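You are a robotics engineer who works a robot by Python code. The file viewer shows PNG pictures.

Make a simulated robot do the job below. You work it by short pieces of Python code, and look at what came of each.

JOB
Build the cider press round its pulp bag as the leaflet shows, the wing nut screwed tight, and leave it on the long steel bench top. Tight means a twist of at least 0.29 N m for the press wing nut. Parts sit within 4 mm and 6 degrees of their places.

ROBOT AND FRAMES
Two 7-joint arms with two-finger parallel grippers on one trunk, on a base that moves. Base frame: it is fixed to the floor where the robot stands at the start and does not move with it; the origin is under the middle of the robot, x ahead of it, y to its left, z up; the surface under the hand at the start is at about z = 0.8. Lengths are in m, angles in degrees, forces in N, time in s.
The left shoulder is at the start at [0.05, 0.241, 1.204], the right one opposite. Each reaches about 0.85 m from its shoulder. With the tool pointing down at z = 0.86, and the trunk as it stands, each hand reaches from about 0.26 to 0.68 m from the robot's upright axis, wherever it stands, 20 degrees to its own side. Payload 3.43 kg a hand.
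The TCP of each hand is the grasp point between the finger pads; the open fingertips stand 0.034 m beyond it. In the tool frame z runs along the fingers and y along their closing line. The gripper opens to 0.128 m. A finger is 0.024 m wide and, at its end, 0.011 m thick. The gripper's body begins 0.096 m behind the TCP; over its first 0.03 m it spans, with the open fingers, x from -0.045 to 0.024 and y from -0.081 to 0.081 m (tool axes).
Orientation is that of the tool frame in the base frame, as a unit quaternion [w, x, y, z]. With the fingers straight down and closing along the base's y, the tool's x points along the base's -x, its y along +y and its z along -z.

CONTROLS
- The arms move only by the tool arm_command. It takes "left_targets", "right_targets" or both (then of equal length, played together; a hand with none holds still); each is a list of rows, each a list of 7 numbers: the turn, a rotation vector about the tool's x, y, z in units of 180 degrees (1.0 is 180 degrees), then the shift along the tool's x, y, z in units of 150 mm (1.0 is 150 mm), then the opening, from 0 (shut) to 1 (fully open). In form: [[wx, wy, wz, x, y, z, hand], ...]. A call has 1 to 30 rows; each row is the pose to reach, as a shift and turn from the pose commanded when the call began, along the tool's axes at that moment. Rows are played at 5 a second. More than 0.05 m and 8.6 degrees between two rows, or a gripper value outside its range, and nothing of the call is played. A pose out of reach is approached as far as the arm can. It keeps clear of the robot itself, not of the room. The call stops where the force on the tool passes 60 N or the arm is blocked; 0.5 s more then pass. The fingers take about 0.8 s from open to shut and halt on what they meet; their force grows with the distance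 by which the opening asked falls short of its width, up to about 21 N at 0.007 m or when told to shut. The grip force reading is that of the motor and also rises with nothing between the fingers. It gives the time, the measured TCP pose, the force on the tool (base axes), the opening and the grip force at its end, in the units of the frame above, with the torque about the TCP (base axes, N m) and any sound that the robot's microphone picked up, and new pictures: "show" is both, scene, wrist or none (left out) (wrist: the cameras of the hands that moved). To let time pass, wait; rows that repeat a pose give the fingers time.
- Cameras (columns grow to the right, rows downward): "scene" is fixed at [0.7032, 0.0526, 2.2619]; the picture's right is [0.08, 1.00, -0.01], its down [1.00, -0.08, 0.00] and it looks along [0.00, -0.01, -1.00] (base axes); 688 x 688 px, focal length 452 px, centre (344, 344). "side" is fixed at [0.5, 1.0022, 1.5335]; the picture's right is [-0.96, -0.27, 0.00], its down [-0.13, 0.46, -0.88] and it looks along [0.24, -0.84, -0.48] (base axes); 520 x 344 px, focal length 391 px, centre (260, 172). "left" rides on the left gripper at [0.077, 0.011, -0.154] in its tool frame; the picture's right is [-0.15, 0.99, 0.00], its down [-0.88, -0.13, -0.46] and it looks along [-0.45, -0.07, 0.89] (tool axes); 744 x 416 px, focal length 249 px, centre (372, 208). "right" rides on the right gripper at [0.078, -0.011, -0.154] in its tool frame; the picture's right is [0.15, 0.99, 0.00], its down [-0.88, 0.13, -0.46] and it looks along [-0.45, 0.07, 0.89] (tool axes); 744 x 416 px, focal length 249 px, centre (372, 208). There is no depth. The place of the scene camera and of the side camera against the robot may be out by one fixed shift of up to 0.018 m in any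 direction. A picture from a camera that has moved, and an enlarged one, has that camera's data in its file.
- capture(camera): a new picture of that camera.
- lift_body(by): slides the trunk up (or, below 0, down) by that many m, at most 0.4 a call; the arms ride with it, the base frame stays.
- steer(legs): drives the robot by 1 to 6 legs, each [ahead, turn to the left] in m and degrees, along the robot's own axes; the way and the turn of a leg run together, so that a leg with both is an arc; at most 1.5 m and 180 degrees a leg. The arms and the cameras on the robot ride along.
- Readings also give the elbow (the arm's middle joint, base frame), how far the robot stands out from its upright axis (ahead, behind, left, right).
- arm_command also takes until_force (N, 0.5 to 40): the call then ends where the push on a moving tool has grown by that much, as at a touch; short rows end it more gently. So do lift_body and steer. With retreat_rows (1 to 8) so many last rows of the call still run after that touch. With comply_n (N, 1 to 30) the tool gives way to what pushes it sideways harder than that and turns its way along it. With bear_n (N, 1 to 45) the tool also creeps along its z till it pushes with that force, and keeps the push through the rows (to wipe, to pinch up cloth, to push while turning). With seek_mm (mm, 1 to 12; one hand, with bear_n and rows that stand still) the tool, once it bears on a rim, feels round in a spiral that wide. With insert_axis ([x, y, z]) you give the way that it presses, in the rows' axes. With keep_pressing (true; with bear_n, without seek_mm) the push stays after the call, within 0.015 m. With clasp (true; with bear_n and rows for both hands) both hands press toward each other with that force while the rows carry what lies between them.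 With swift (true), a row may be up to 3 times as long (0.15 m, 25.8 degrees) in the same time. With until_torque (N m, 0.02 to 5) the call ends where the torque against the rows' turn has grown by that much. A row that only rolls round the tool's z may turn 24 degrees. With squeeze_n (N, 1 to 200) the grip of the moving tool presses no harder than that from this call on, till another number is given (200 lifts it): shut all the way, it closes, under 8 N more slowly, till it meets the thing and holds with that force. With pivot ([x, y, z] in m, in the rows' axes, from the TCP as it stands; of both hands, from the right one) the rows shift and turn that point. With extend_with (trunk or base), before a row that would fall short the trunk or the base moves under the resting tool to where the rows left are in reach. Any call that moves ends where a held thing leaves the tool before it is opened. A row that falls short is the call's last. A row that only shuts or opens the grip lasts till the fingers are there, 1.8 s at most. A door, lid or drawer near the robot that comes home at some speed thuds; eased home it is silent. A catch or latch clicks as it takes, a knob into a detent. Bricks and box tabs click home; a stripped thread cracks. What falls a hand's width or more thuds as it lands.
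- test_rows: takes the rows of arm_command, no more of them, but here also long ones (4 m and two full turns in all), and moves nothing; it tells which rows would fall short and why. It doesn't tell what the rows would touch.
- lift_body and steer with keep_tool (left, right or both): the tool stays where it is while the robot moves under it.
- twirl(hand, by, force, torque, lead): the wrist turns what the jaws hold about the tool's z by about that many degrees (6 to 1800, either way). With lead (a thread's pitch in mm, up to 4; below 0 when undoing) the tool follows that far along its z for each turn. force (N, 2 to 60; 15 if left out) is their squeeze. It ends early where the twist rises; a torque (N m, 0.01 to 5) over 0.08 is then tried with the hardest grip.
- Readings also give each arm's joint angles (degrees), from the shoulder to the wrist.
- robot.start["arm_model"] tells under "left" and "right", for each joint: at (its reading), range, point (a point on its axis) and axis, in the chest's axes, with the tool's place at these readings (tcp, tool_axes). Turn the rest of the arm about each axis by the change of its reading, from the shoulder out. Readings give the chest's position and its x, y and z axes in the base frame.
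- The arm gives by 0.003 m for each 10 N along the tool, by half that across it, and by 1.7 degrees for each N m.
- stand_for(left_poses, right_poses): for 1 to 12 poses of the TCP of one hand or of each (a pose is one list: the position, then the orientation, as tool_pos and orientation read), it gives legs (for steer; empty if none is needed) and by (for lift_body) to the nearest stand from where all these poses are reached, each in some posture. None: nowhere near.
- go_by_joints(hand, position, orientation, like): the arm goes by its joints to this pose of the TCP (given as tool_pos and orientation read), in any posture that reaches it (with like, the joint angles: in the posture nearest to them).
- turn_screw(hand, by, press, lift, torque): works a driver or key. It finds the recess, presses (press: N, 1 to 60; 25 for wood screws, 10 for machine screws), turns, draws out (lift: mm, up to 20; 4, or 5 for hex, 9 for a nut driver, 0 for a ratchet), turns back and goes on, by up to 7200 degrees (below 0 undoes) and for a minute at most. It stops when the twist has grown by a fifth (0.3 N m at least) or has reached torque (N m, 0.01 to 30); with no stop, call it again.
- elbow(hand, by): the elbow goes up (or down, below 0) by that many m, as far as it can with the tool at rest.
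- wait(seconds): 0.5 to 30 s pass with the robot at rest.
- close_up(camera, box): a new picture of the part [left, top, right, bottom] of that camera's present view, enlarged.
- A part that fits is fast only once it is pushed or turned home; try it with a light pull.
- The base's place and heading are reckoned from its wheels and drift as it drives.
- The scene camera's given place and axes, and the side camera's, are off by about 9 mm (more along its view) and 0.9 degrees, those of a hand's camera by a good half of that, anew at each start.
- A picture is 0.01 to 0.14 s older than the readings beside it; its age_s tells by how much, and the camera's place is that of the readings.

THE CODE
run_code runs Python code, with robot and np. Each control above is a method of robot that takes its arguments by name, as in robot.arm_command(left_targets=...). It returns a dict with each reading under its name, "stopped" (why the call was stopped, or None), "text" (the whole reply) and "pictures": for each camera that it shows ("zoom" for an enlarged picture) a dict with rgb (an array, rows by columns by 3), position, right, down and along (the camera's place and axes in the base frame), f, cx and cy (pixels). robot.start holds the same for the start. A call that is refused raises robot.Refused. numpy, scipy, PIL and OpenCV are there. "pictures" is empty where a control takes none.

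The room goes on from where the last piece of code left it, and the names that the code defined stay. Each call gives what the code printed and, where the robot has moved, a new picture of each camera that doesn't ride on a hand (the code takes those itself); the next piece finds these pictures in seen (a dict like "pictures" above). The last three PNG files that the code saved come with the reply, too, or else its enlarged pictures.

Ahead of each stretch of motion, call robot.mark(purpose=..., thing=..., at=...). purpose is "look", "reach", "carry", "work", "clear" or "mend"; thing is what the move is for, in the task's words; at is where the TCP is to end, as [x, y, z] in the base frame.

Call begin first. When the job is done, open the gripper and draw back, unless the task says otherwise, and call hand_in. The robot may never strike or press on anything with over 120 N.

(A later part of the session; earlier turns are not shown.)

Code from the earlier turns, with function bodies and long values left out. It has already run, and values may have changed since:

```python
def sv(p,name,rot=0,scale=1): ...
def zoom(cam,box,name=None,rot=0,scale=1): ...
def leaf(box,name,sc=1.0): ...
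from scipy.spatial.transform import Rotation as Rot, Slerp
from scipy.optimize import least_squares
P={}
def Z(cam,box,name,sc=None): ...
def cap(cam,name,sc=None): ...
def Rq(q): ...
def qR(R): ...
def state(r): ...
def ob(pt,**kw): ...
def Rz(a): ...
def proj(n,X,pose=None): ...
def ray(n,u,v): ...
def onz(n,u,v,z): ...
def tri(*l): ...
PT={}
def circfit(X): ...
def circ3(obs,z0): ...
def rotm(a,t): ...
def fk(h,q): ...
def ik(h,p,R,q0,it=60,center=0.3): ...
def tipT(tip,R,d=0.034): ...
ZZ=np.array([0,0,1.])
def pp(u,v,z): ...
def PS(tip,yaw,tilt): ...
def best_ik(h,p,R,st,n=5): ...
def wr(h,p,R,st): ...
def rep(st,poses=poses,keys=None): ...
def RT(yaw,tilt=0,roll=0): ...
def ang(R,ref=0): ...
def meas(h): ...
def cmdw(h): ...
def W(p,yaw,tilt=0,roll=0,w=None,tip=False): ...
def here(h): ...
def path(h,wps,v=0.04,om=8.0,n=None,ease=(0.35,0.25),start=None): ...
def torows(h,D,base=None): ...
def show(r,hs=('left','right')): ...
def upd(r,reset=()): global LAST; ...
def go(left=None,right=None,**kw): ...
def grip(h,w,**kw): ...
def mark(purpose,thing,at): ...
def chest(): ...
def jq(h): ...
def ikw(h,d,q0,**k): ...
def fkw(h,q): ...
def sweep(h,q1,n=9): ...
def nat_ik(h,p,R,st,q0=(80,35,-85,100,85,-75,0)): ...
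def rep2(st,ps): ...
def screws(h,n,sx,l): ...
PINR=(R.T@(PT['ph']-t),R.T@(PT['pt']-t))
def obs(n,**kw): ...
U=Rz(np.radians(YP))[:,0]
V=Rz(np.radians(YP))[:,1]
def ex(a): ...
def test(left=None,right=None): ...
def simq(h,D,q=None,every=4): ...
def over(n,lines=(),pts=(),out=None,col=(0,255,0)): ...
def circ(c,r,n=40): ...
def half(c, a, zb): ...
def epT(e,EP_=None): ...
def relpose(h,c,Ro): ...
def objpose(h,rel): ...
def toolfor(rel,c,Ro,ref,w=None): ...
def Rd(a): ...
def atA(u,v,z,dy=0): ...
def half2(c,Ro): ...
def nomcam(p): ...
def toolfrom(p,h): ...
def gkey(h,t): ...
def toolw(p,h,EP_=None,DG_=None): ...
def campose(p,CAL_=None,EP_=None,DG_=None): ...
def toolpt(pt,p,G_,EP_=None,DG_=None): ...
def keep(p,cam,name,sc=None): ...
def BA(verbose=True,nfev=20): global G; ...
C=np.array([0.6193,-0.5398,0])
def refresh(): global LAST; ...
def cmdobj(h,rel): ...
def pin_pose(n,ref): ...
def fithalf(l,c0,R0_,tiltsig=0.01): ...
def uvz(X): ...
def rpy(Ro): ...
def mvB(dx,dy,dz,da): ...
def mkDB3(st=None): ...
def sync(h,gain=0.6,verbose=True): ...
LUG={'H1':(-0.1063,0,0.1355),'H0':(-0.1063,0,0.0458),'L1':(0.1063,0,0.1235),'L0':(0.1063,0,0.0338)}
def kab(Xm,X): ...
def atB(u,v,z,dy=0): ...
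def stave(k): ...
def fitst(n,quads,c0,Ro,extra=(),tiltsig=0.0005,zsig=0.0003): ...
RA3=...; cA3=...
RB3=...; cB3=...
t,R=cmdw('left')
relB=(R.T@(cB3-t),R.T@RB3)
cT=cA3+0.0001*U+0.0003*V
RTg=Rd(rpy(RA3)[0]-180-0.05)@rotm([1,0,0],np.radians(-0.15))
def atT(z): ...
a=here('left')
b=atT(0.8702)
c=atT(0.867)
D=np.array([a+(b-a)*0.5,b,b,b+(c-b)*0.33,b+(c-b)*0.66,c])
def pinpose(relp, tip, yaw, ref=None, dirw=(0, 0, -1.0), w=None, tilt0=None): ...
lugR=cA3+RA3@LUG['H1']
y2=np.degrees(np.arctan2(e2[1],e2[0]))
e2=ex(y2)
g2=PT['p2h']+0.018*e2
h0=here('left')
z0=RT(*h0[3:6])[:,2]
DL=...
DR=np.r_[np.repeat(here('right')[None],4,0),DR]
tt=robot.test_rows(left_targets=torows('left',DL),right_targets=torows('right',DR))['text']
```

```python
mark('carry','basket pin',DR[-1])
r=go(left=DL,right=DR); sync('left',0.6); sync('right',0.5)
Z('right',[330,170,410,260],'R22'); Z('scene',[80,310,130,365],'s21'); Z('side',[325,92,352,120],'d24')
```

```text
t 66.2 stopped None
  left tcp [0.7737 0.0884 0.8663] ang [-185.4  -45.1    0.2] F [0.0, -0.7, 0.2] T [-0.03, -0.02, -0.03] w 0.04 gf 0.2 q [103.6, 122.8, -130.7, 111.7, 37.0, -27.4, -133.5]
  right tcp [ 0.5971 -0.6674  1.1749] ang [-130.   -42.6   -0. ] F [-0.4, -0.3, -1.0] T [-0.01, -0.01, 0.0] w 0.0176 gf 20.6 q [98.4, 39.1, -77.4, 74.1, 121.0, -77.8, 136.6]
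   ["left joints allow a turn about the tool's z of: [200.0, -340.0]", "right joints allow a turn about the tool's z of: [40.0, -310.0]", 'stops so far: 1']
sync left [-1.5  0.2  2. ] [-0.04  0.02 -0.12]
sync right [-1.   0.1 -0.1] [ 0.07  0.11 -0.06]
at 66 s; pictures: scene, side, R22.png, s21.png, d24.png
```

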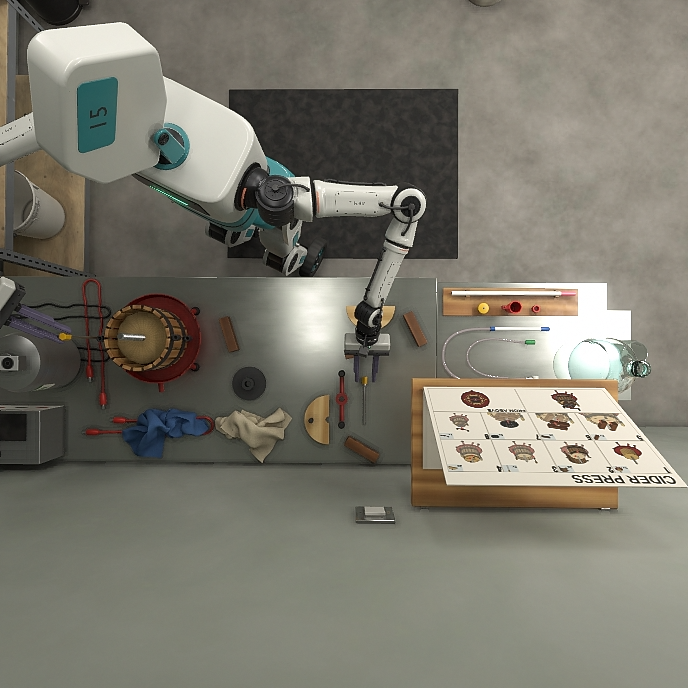

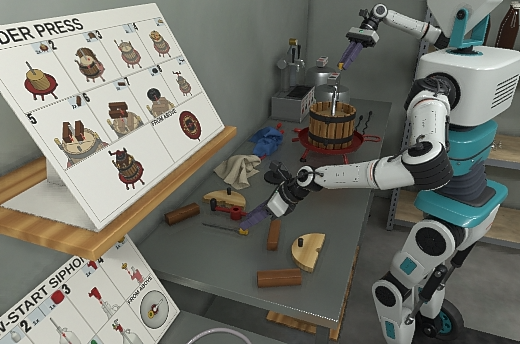

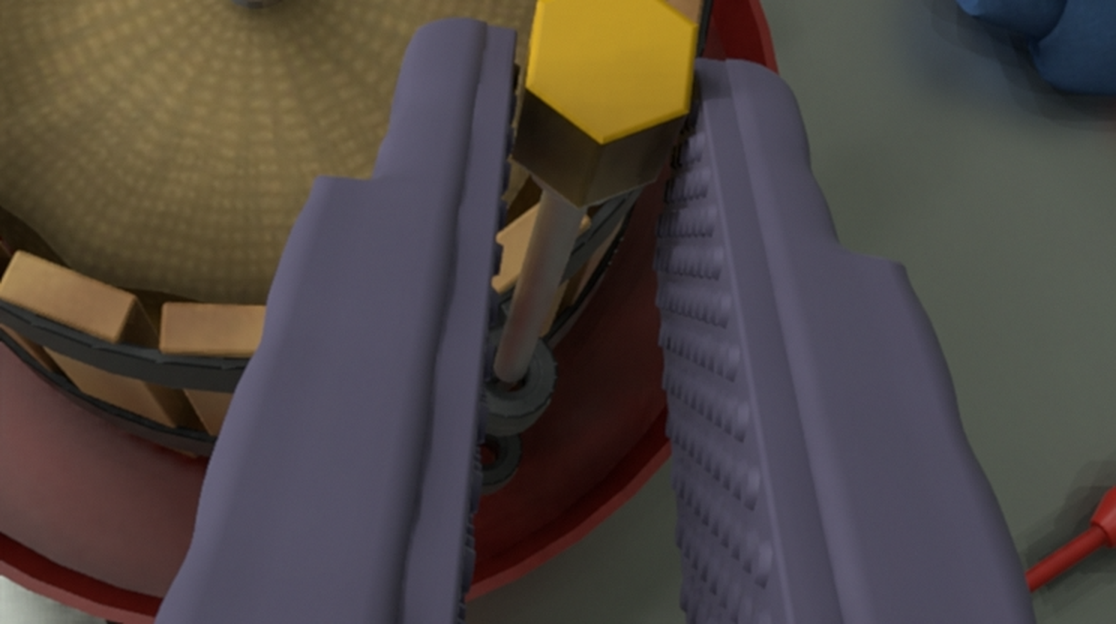

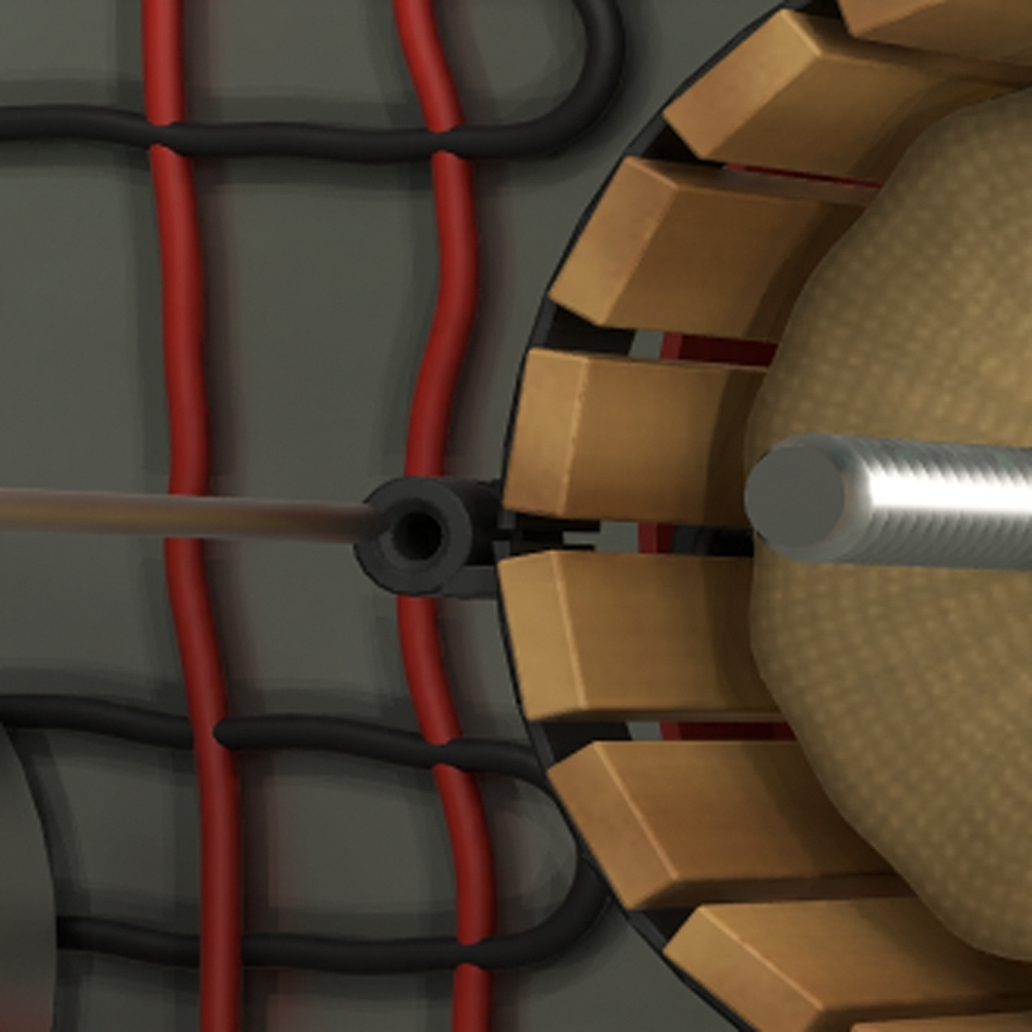

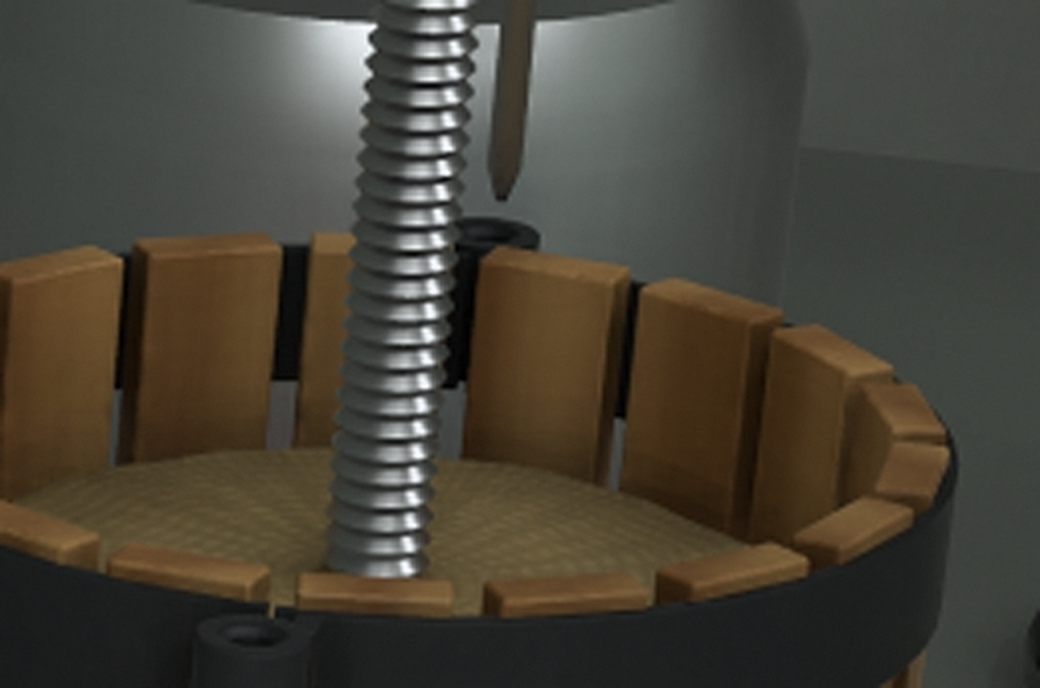

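```python
lug=tri(('s21',413,536),('d24',486,234)); tip=tri(('s21',393,522),('d24',501,200)); print(uvz(lug),uvz(tip),uvz(tip)-uvz(lug))
print('right cam',uvz(onz('R22',509,372,tip[2]))-uvz(onz('R22',510,378,lug[2])))
Z('scene',[50,315,110,360],'s22'); Z('side',[320,55,360,110],'d25'); Z('left',[300,130,450,260],'L23')
over('s22',[[tip,tip+[0,0,0.155]]]); over('d25',[[tip,tip+[0,0,0.155]]]); over('L23',[[PT['p2h'],PT['p2t']]],[PT['p2h'],PT['p2t']])
```

```text
[ 0.0033 -0.1084  1.0047] [ 0.0013 -0.1077  1.0112] [-0.002   0.0006  0.0065]
right cam [-0.0006  0.0001  0.0065]
at 66 s; pictures: s22.png, d25.png, L23.png
```

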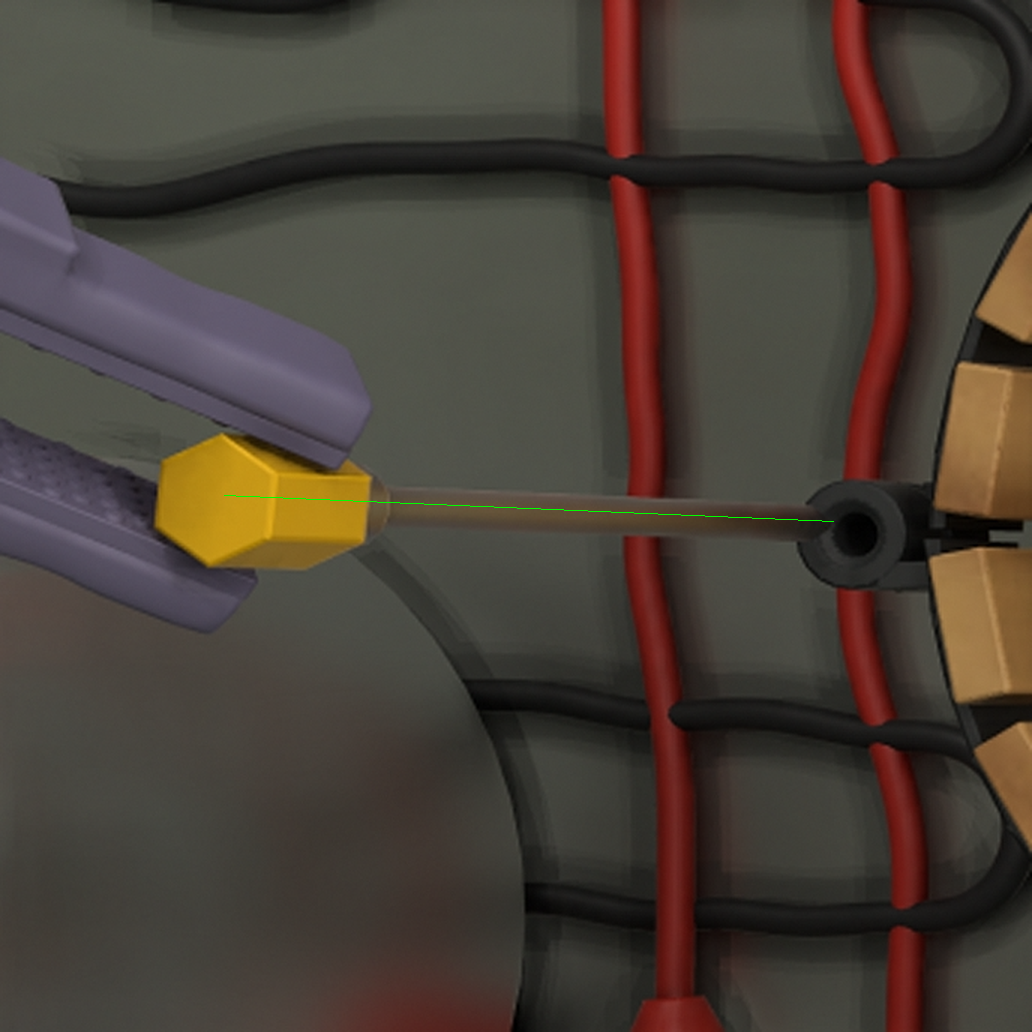

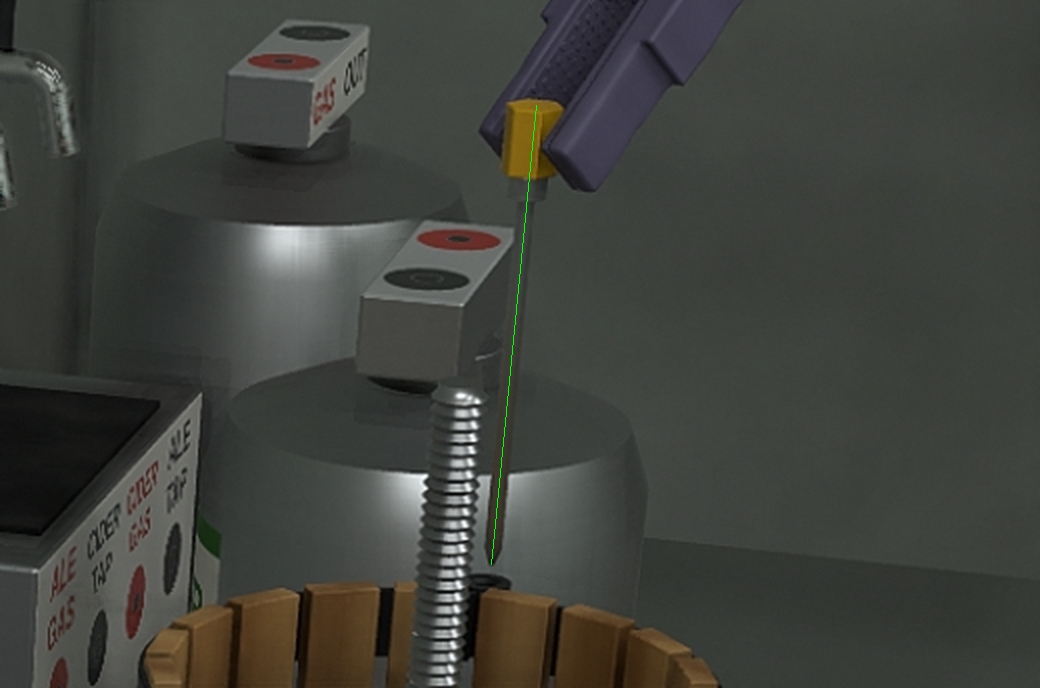

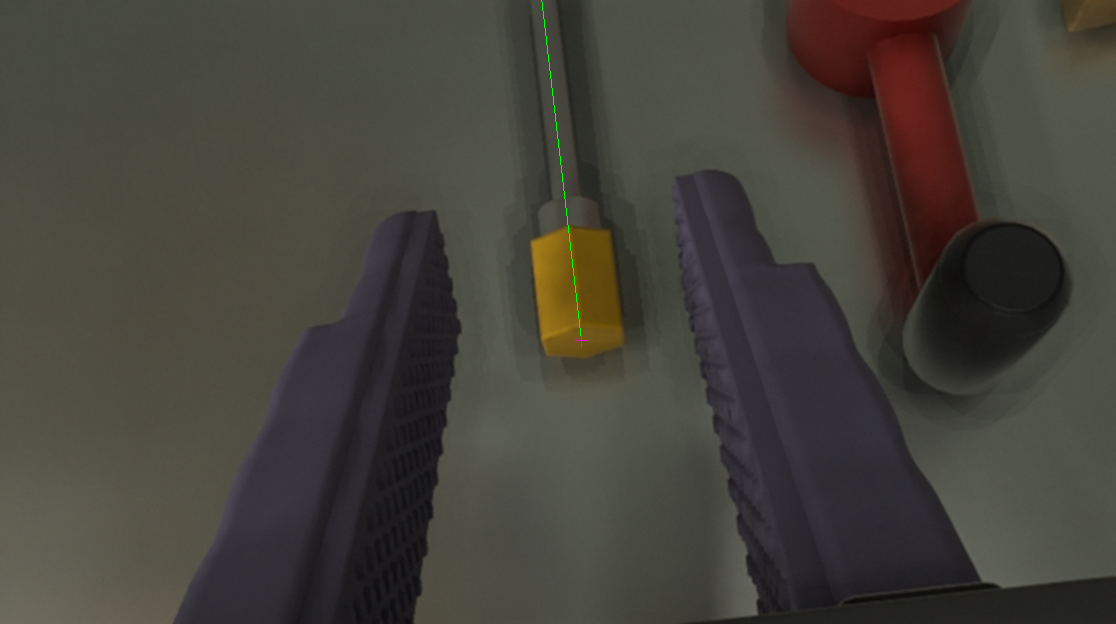

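```python
t,R,_=toolw(P['R22'],'right'); print('pin in R22',proj('R22',t+R@PINR[1]),proj('R22',t+R@PINR[0]),'world',uvz(t+R@PINR[1]),uvz(t+R@PINR[0]))
t,R,_=toolw(P['R9'],'right'); print('pin in R9',proj('R9',t+R@PINR[1]))
print('head tri',uvz(tri(('s22',216,500),('d25',535,104))),'tip',uvz(tri(('s22',833,522),('d25',491,564))))
print('lug in R22',proj('R22',lug),proj('R22',lug-[0,0,0.0897]))
```

```text
pin in R22 [510.9024 368.962 ] [617.8226  49.0025] world [ 0.0018 -0.1074  1.0138] [ 0.0021 -0.1076  1.1694]
pin in R9 [525.4377 255.4856]
head tri [ 0.0019 -0.1086  1.1666] tip [ 0.0014 -0.1076  1.0115]
lug in R22 [517.0846 379.4781] [491.1355 453.6367]
at 66 s; pictures: none, as the robot has not moved
```

```python
Z('right',[345,205,385,245],'R23'); p=P['R23']; im=np.clip((p['rgb']/255.)**0.7*300,0,255).astype('uint8'); p['rgb']=im
over('R23',[circ(lug,0.0093),circ(lug,0.0053)],[tip,lug])
```

```text
at 66 s; pictures: R23.png
```

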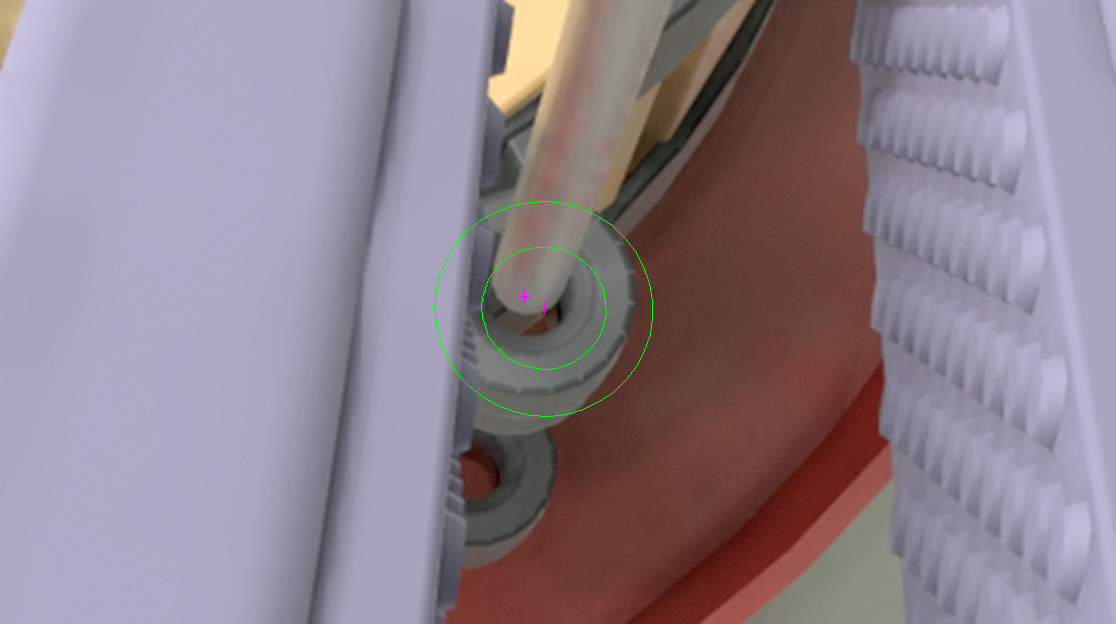

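```python
a=here('right'); b=a.copy(); b[:3]+=0.0018*U-0.0002*V+[0,0,-0.003]; c=b.copy(); c[2]=a[2]-0.135
pin1_line=(b.copy(),c.copy())
D=np.r_[[b],path('right',[c],start=b,v=0.006)]; print(len(D))
mark('work','basket pin',c)
r=go(right=D,until_force=5); refresh(); print('travel',a[2]-meas('right')[0][2])
Z('scene',[80,310,130,365],'s23'); Z('side',[315,85,365,125],'d26'); Z('right',[290,130,450,280],'R24')
```

```text
26
t 72.7 stopped stopped in row 26 (right hand): the force on the tool changed by as much as was asked; the commanded pose now lies on the row's line, as far along as the tool got
  right tcp [ 0.5986 -0.6672  1.0433] ang [-130.   -42.4   -0. ] F [0.2, -0.4, 0.6] T [0.0, 0.02, 0.01] w 0.0176 gf 20.9 q [85.3, 42.2, -80.6, 79.9, 116.5, -65.7, 130.4]
   ["right joints allow a turn about the tool's z of: [60.0, -300.0]", 'stops so far: 1', "stopped in row 26 (right hand): the force on the tool changed by as much as was asked; the commanded pose now lies on the row's line, as far along as the tool got"]
travel 0.13080044702498173
at 73 s; pictures: scene, side, s23.png, d26.png, R24.png
```

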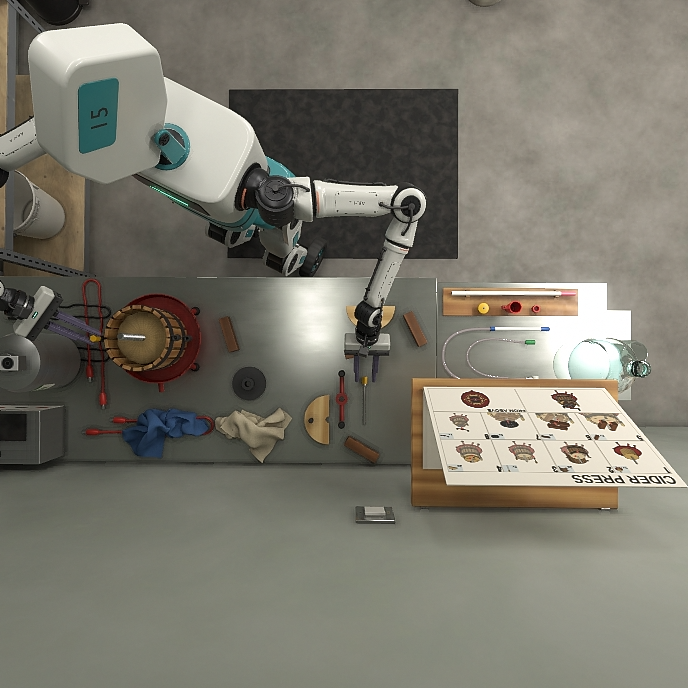

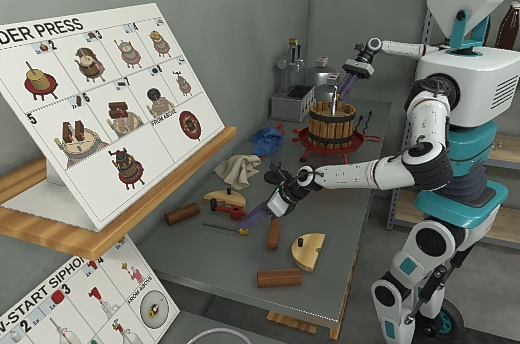

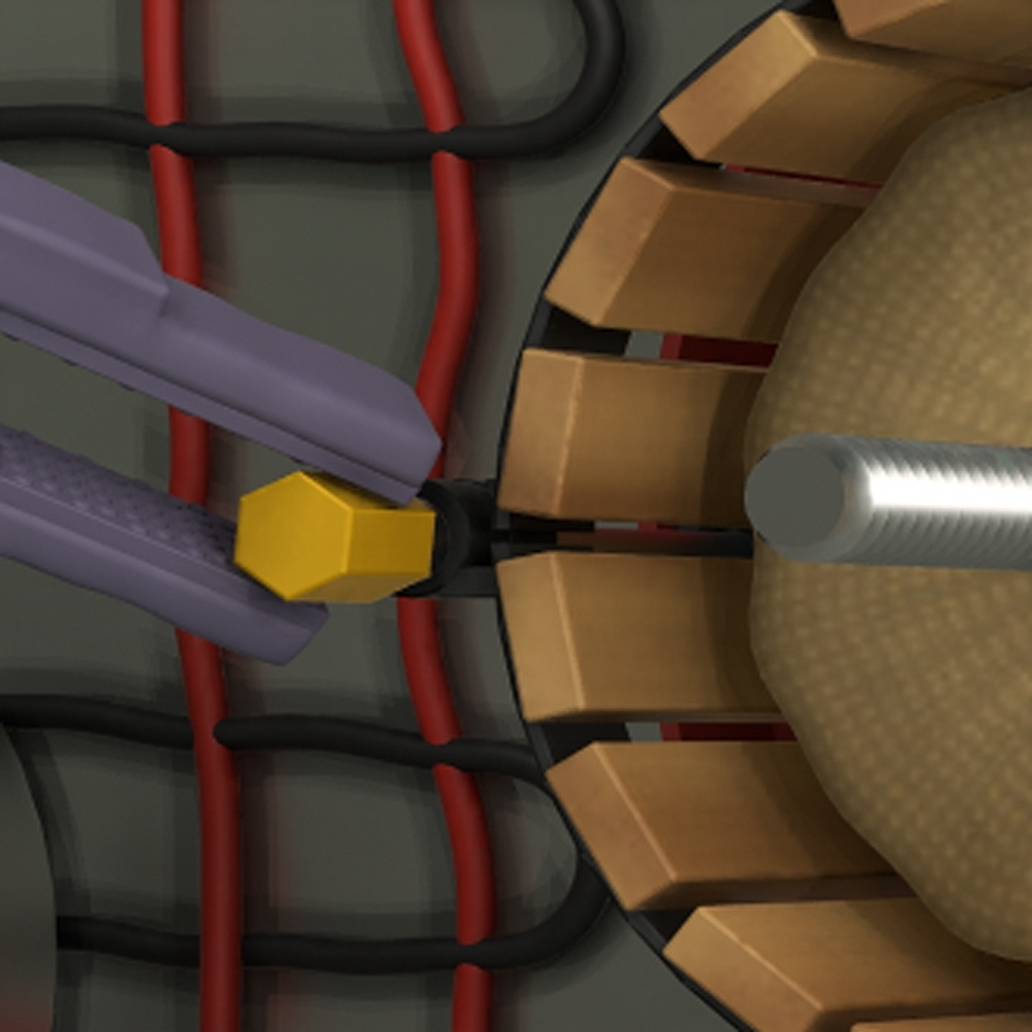

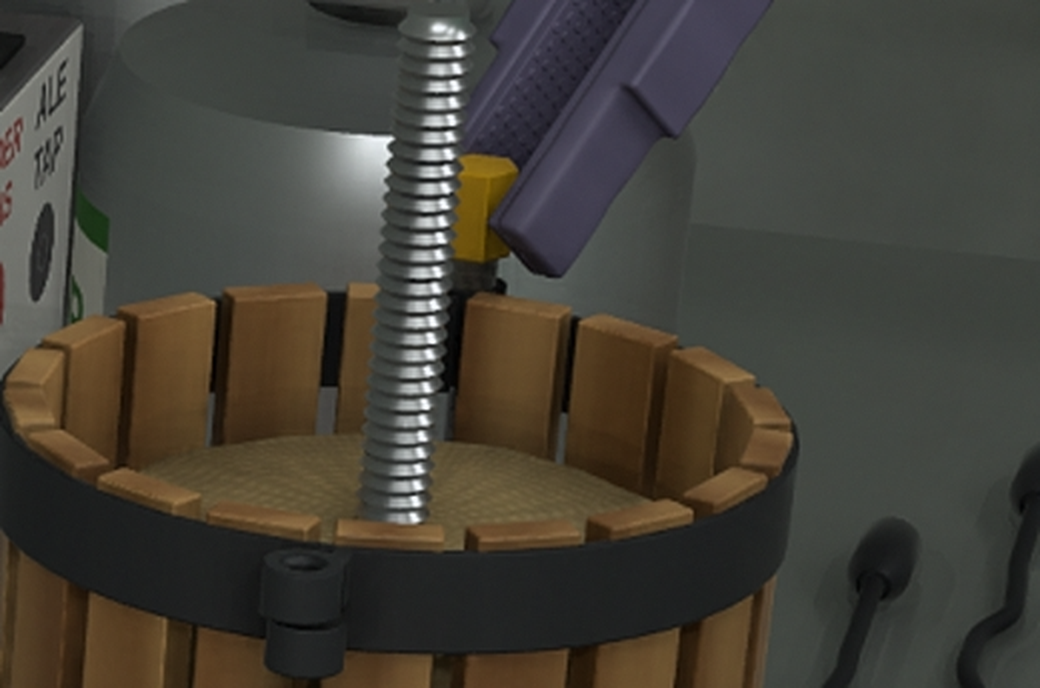

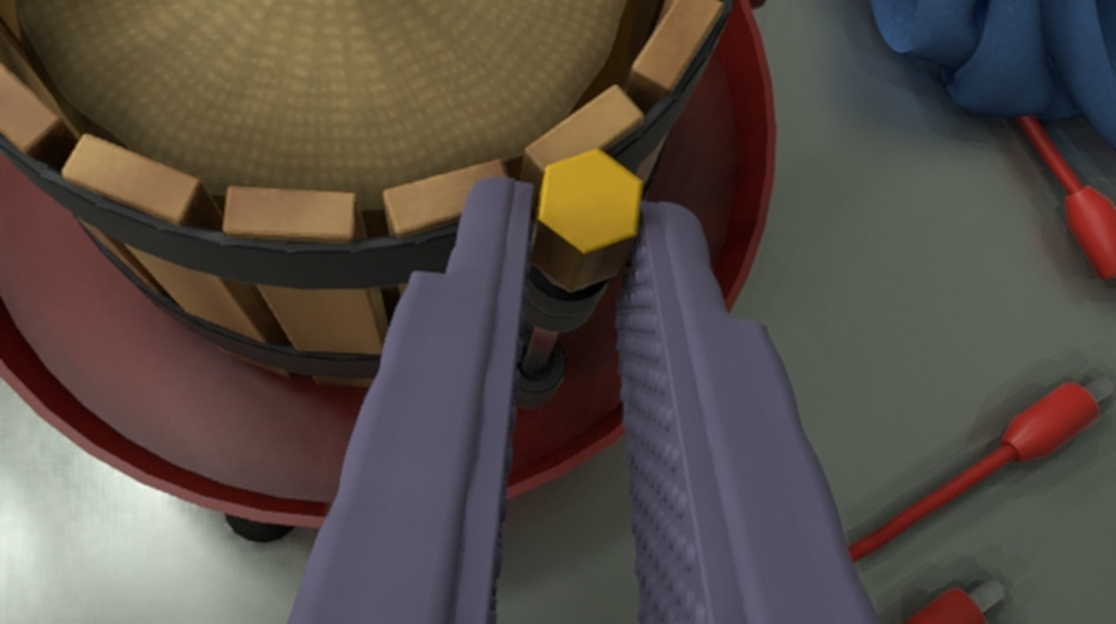

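```python
h0=here('right'); z0=RT(*h0[3:6])[:,2]
park=W(C+0.205*ex(-130)+[0,0,1.20],-130,-50,w=0.06,tip=True)
mark('clear','basket pin',park)
r=grip('right',0.032)
g2[2]=0.8105
DR=path('right',[W(h0[:3]-0.05*z0,h0[3],h0[4],w=0.035),park])
DL=path('left',[W(g2,y2-180,-45,w=0.034,tip=True)],v=0.015)
mark('reach','basket pin',DL[-1])
r=go(left=DL,right=DR); sync('left',0.4); sync('right',0.7)
Z('left',[300,130,450,260],'L24'); Z('side',[205,195,275,245],'d27'); cap('right','R25')
```

```text
t 73.5 stopped None
  right tcp [ 0.5989 -0.6681  1.0432] ang [-130.   -42.4   -0. ] F [-0.2, -0.1, -0.1] T [-0.01, 0.0, 0.02] w 0.0319 gf 0.1 q [85.2, 42.2, -80.5, 79.7, 116.6, -65.9, 130.2]
   ["right joints allow a turn about the tool's z of: [60.0, -300.0]", 'stops so far: 1']
t 76.2 stopped None
  left tcp [0.7869 0.0869 0.8344] ang [-185.2  -45.     0.1] F [-0.1, 1.0, -0.3] T [0.01, 0.01, -0.02] w 0.0355 gf 0.1 q [109.4, 119.7, -138.9, 106.3, 32.1, -24.9, -129.1]
  right tcp [ 0.4713 -0.7174  1.2194] ang [-129.6  -50.5   -0. ] F [-0.1, 0.6, -0.2] T [-0.02, -0.01, 0.02] w 0.0627 gf 0.0 q [97.2, 61.8, -69.3, 87.5, 131.8, -84.0, 133.2]
   ["left joints allow a turn about the tool's z of: [190.0, -350.0]", "right joints allow a turn about the tool's z of: [40.0, -320.0]", 'stops so far: 1']
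sync left [-0.3  0.1  0.3] [-0.03  0.07 -0.21]
sync right [-1.9  0.1 -1.2] [ 0.46 -0.21  0.32]
at 76 s; pictures: scene, side, L24.png, d27.png, R25.png
```

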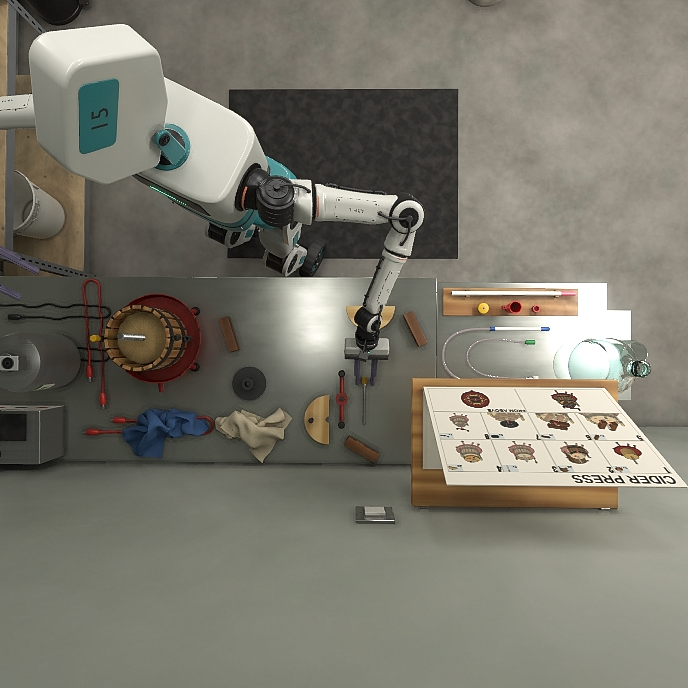

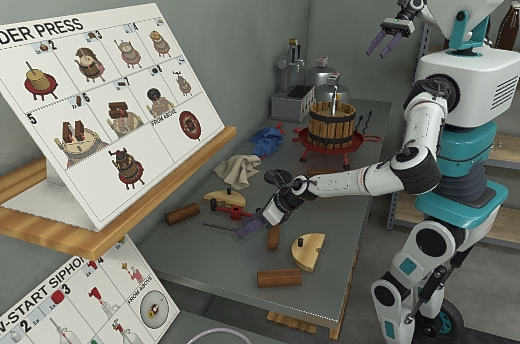

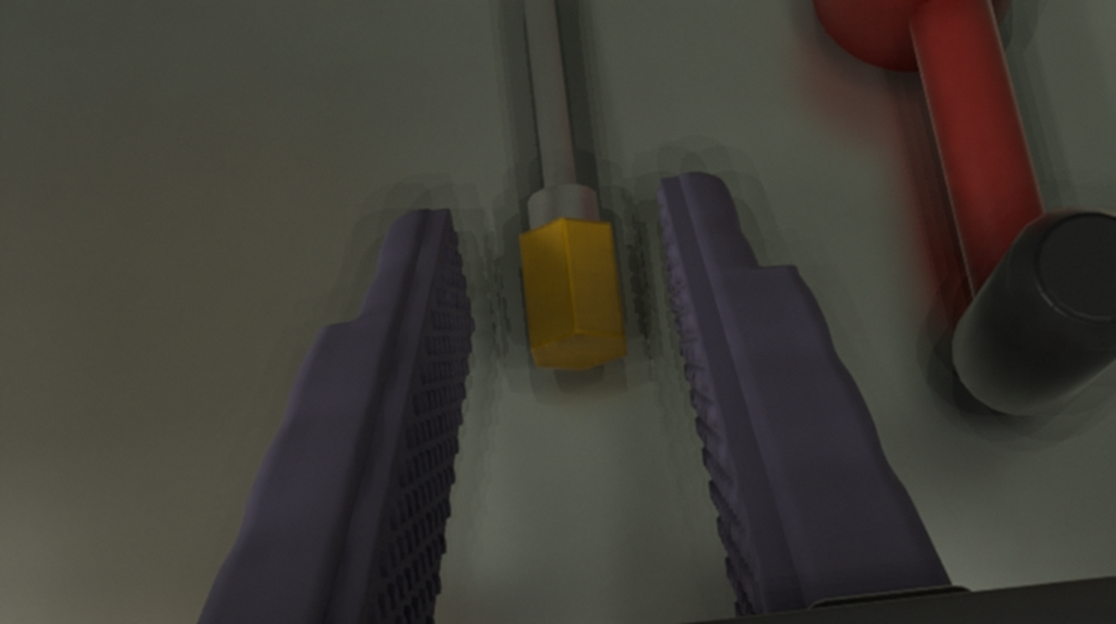

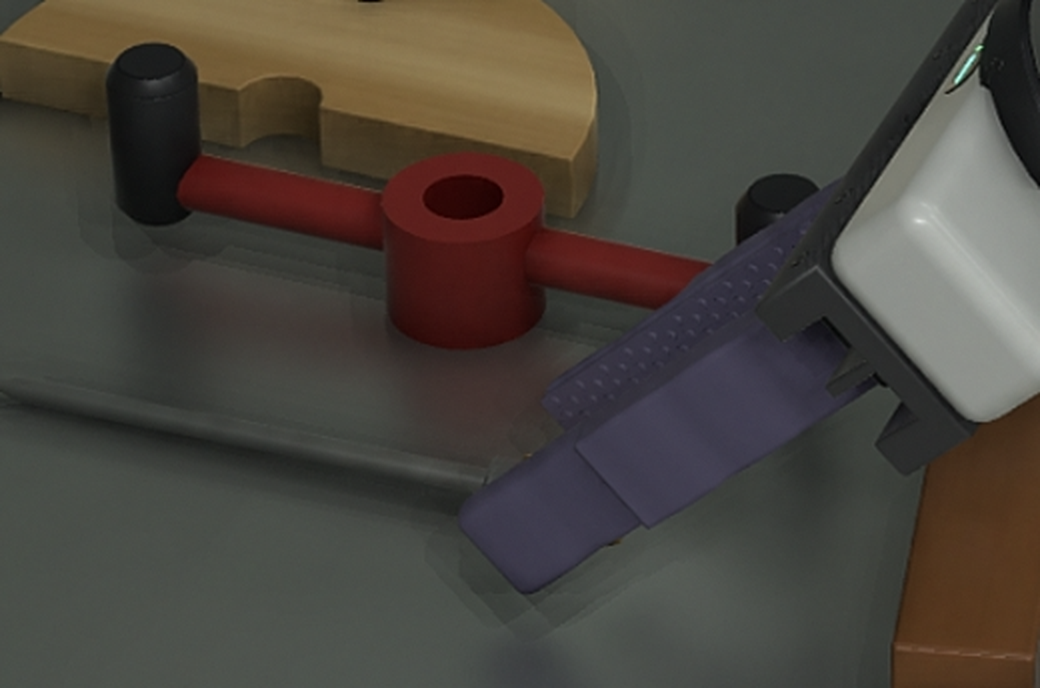

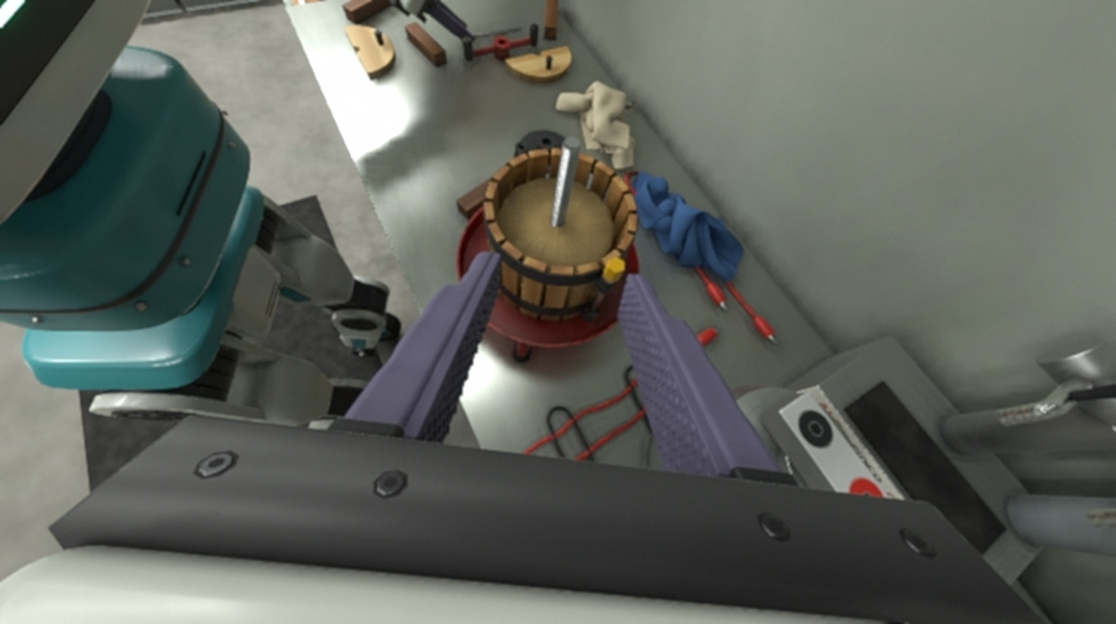

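```python
r=grip('left',0); sync('left',0.3)
Z('scene',[160,310,205,365],'s24'); Z('side',[318,110,345,150],'d28'); Z('left',[290,20,450,260],'L25')
```

```text
t 77.0 stopped None
  left tcp [0.787  0.087  0.8344] ang [-185.2  -45.     0.1] F [-0.1, -0.7, 0.7] T [0.0, -0.03, 0.02] w 0.0176 gf 21.1 q [109.5, 119.7, -138.9, 106.3, 32.1, -24.9, -129.1]
   ["left joints allow a turn about the tool's z of: [190.0, -350.0]", 'stops so far: 1']
sync left [-0.1  0.1  0.1] [-0.01  0.01 -0.11]
at 77 s; pictures: scene, side, s24.png, d28.png, L25.png
```

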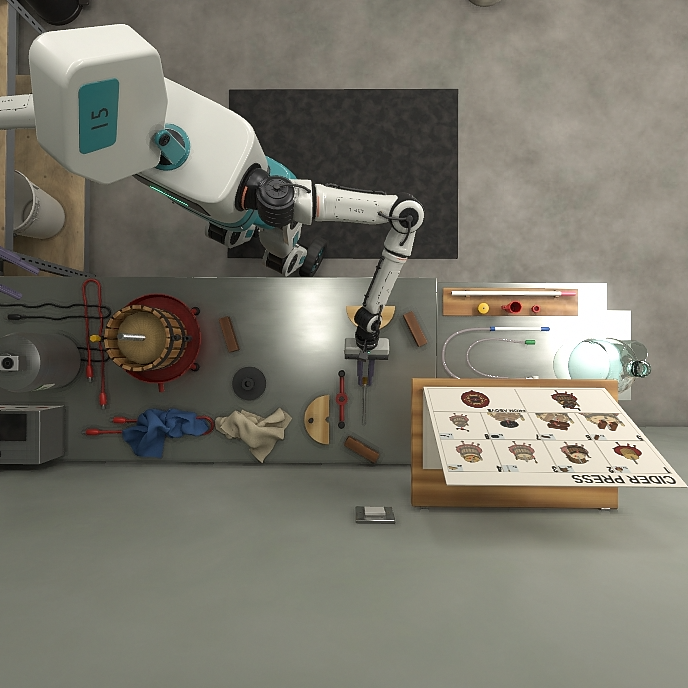

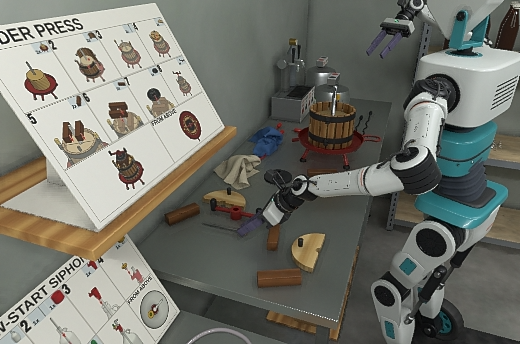

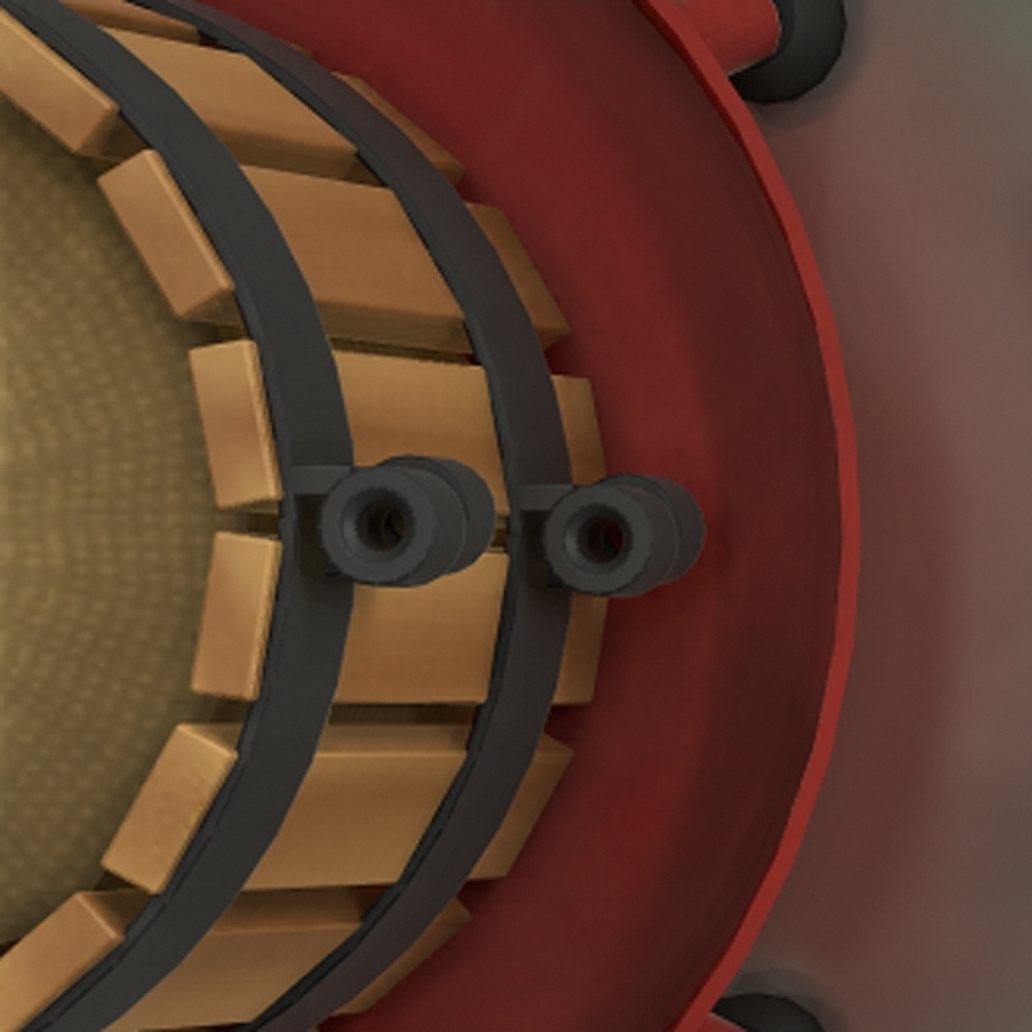

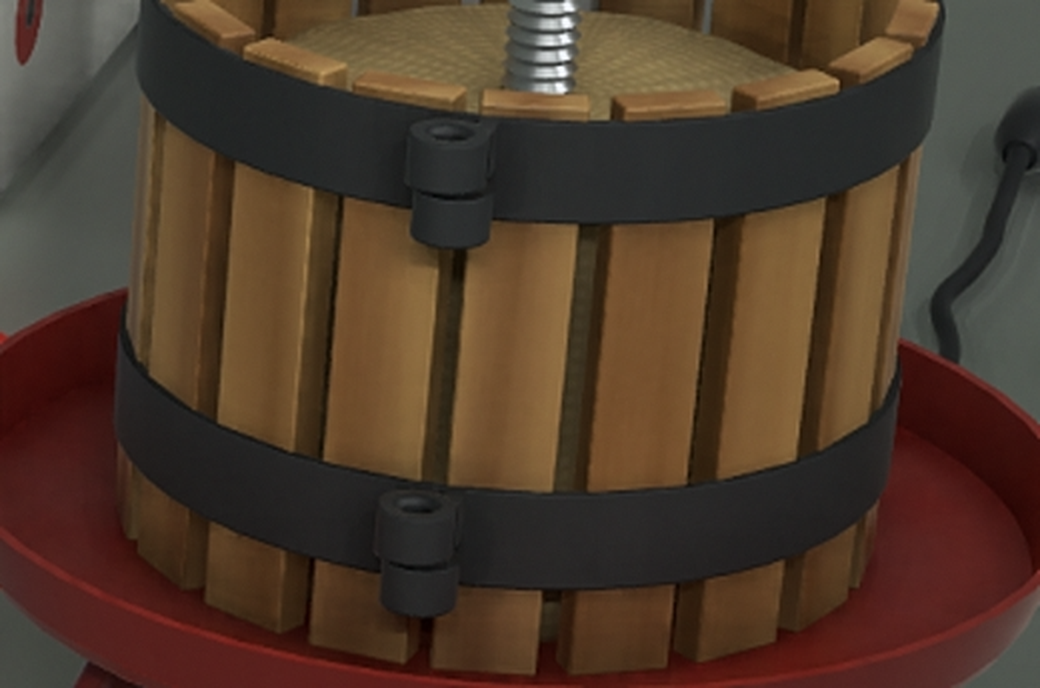

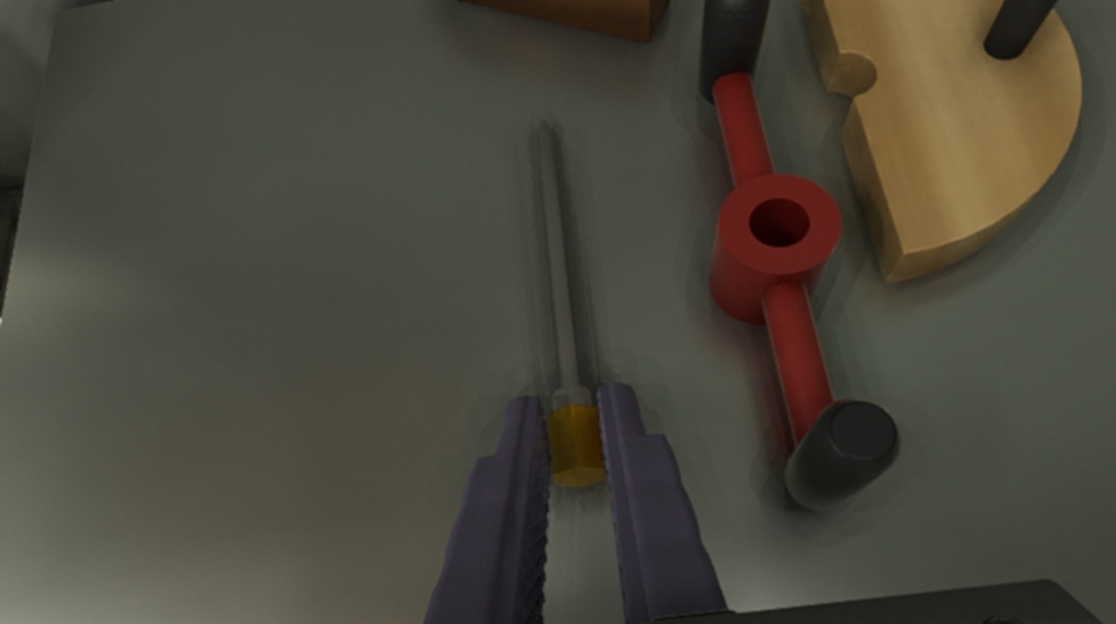

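```python
lugL=tri(('s24',379,525),('d28',449,131)); lugL0=tri(('s24',599,540),('d28',418,505)); print(uvz(lugL),uvz(lugL0))
t,R=cmdw('left')
hh=R.T@(PT['p2h']-t); tt_=R.T@(PT['p2t']-t); print(hh,tt_)
tl,Rl,_=toolw(P['L25'],'left'); tip_l=Rl.T@(onz('L25',543,122,0.8025)-tl); print('from picture',tip_l)
hh[1]=0; tt_[1]=tip_l[1]; PINL=(hh,tt_); print(np.linalg.norm(hh-tt_))
aimL=lugL-0.0008*U
DL=path('left',[W(g2+[-0.01,-0.005,0.09],y2-180+3,-42,tip=True),W([0.745,-0.10,1.05],-155,-5,tip=True),pinpose(PINL,aimL+[0.03,0.09,0.03],-122),pinpose(PINL,aimL+[0,0,0.008],-115)])
print(len(DL),DL[-1]); end=pinpose(PINL,aimL+[0,0,-0.125],-115)
test(left=np.r_[DL,path('left',[end],start=DL[-1])]); q=simq('left',DL)
```

```text
[0.0012 0.1048 1.0058] [0.0012 0.1046 0.9151]
[-0.0143  0.      0.0231] [ 0.0908 -0.0003  0.1373]
from picture [0.091  0.0008 0.1365]
0.15521604202550363
22 [   0.6393   -0.4118    1.1763 -114.7142   42.605    -0.4222    0.    ]
every row is in reach
0 [0.784 0.087 0.848] [  92  114 -129  108   22  -22 -110] 0.0 [0.4  0.21 1.19]
4 [0.768 0.051 0.98 ] [  33  122  -62  123   61  -34 -111] 0.0 [0.42 0.17 1.34]
8 [ 0.748 -0.072  1.066] [  -2  109    5  112   99  -84 -105] 0.0 [0.51 0.14 1.31]
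12 [ 0.722 -0.176  1.137] [-29 122  35  90 132 -93 -94] 0.0 [0.56 0.07 1.35]
16 [ 0.686 -0.284  1.193] [-43 120  55  87 150 -87 -72] 0.0 [0.58 0.06 1.32]
20 [ 0.642 -0.403  1.18 ] [-51 128  64  98 145 -64 -50] 0.0 [0.6  0.02 1.33]
21 [ 0.639 -0.412  1.176] [-51 129  64  98 144 -62 -49] 0.0 [0.6  0.01 1.33]
at 77 s; pictures: scene, side
```

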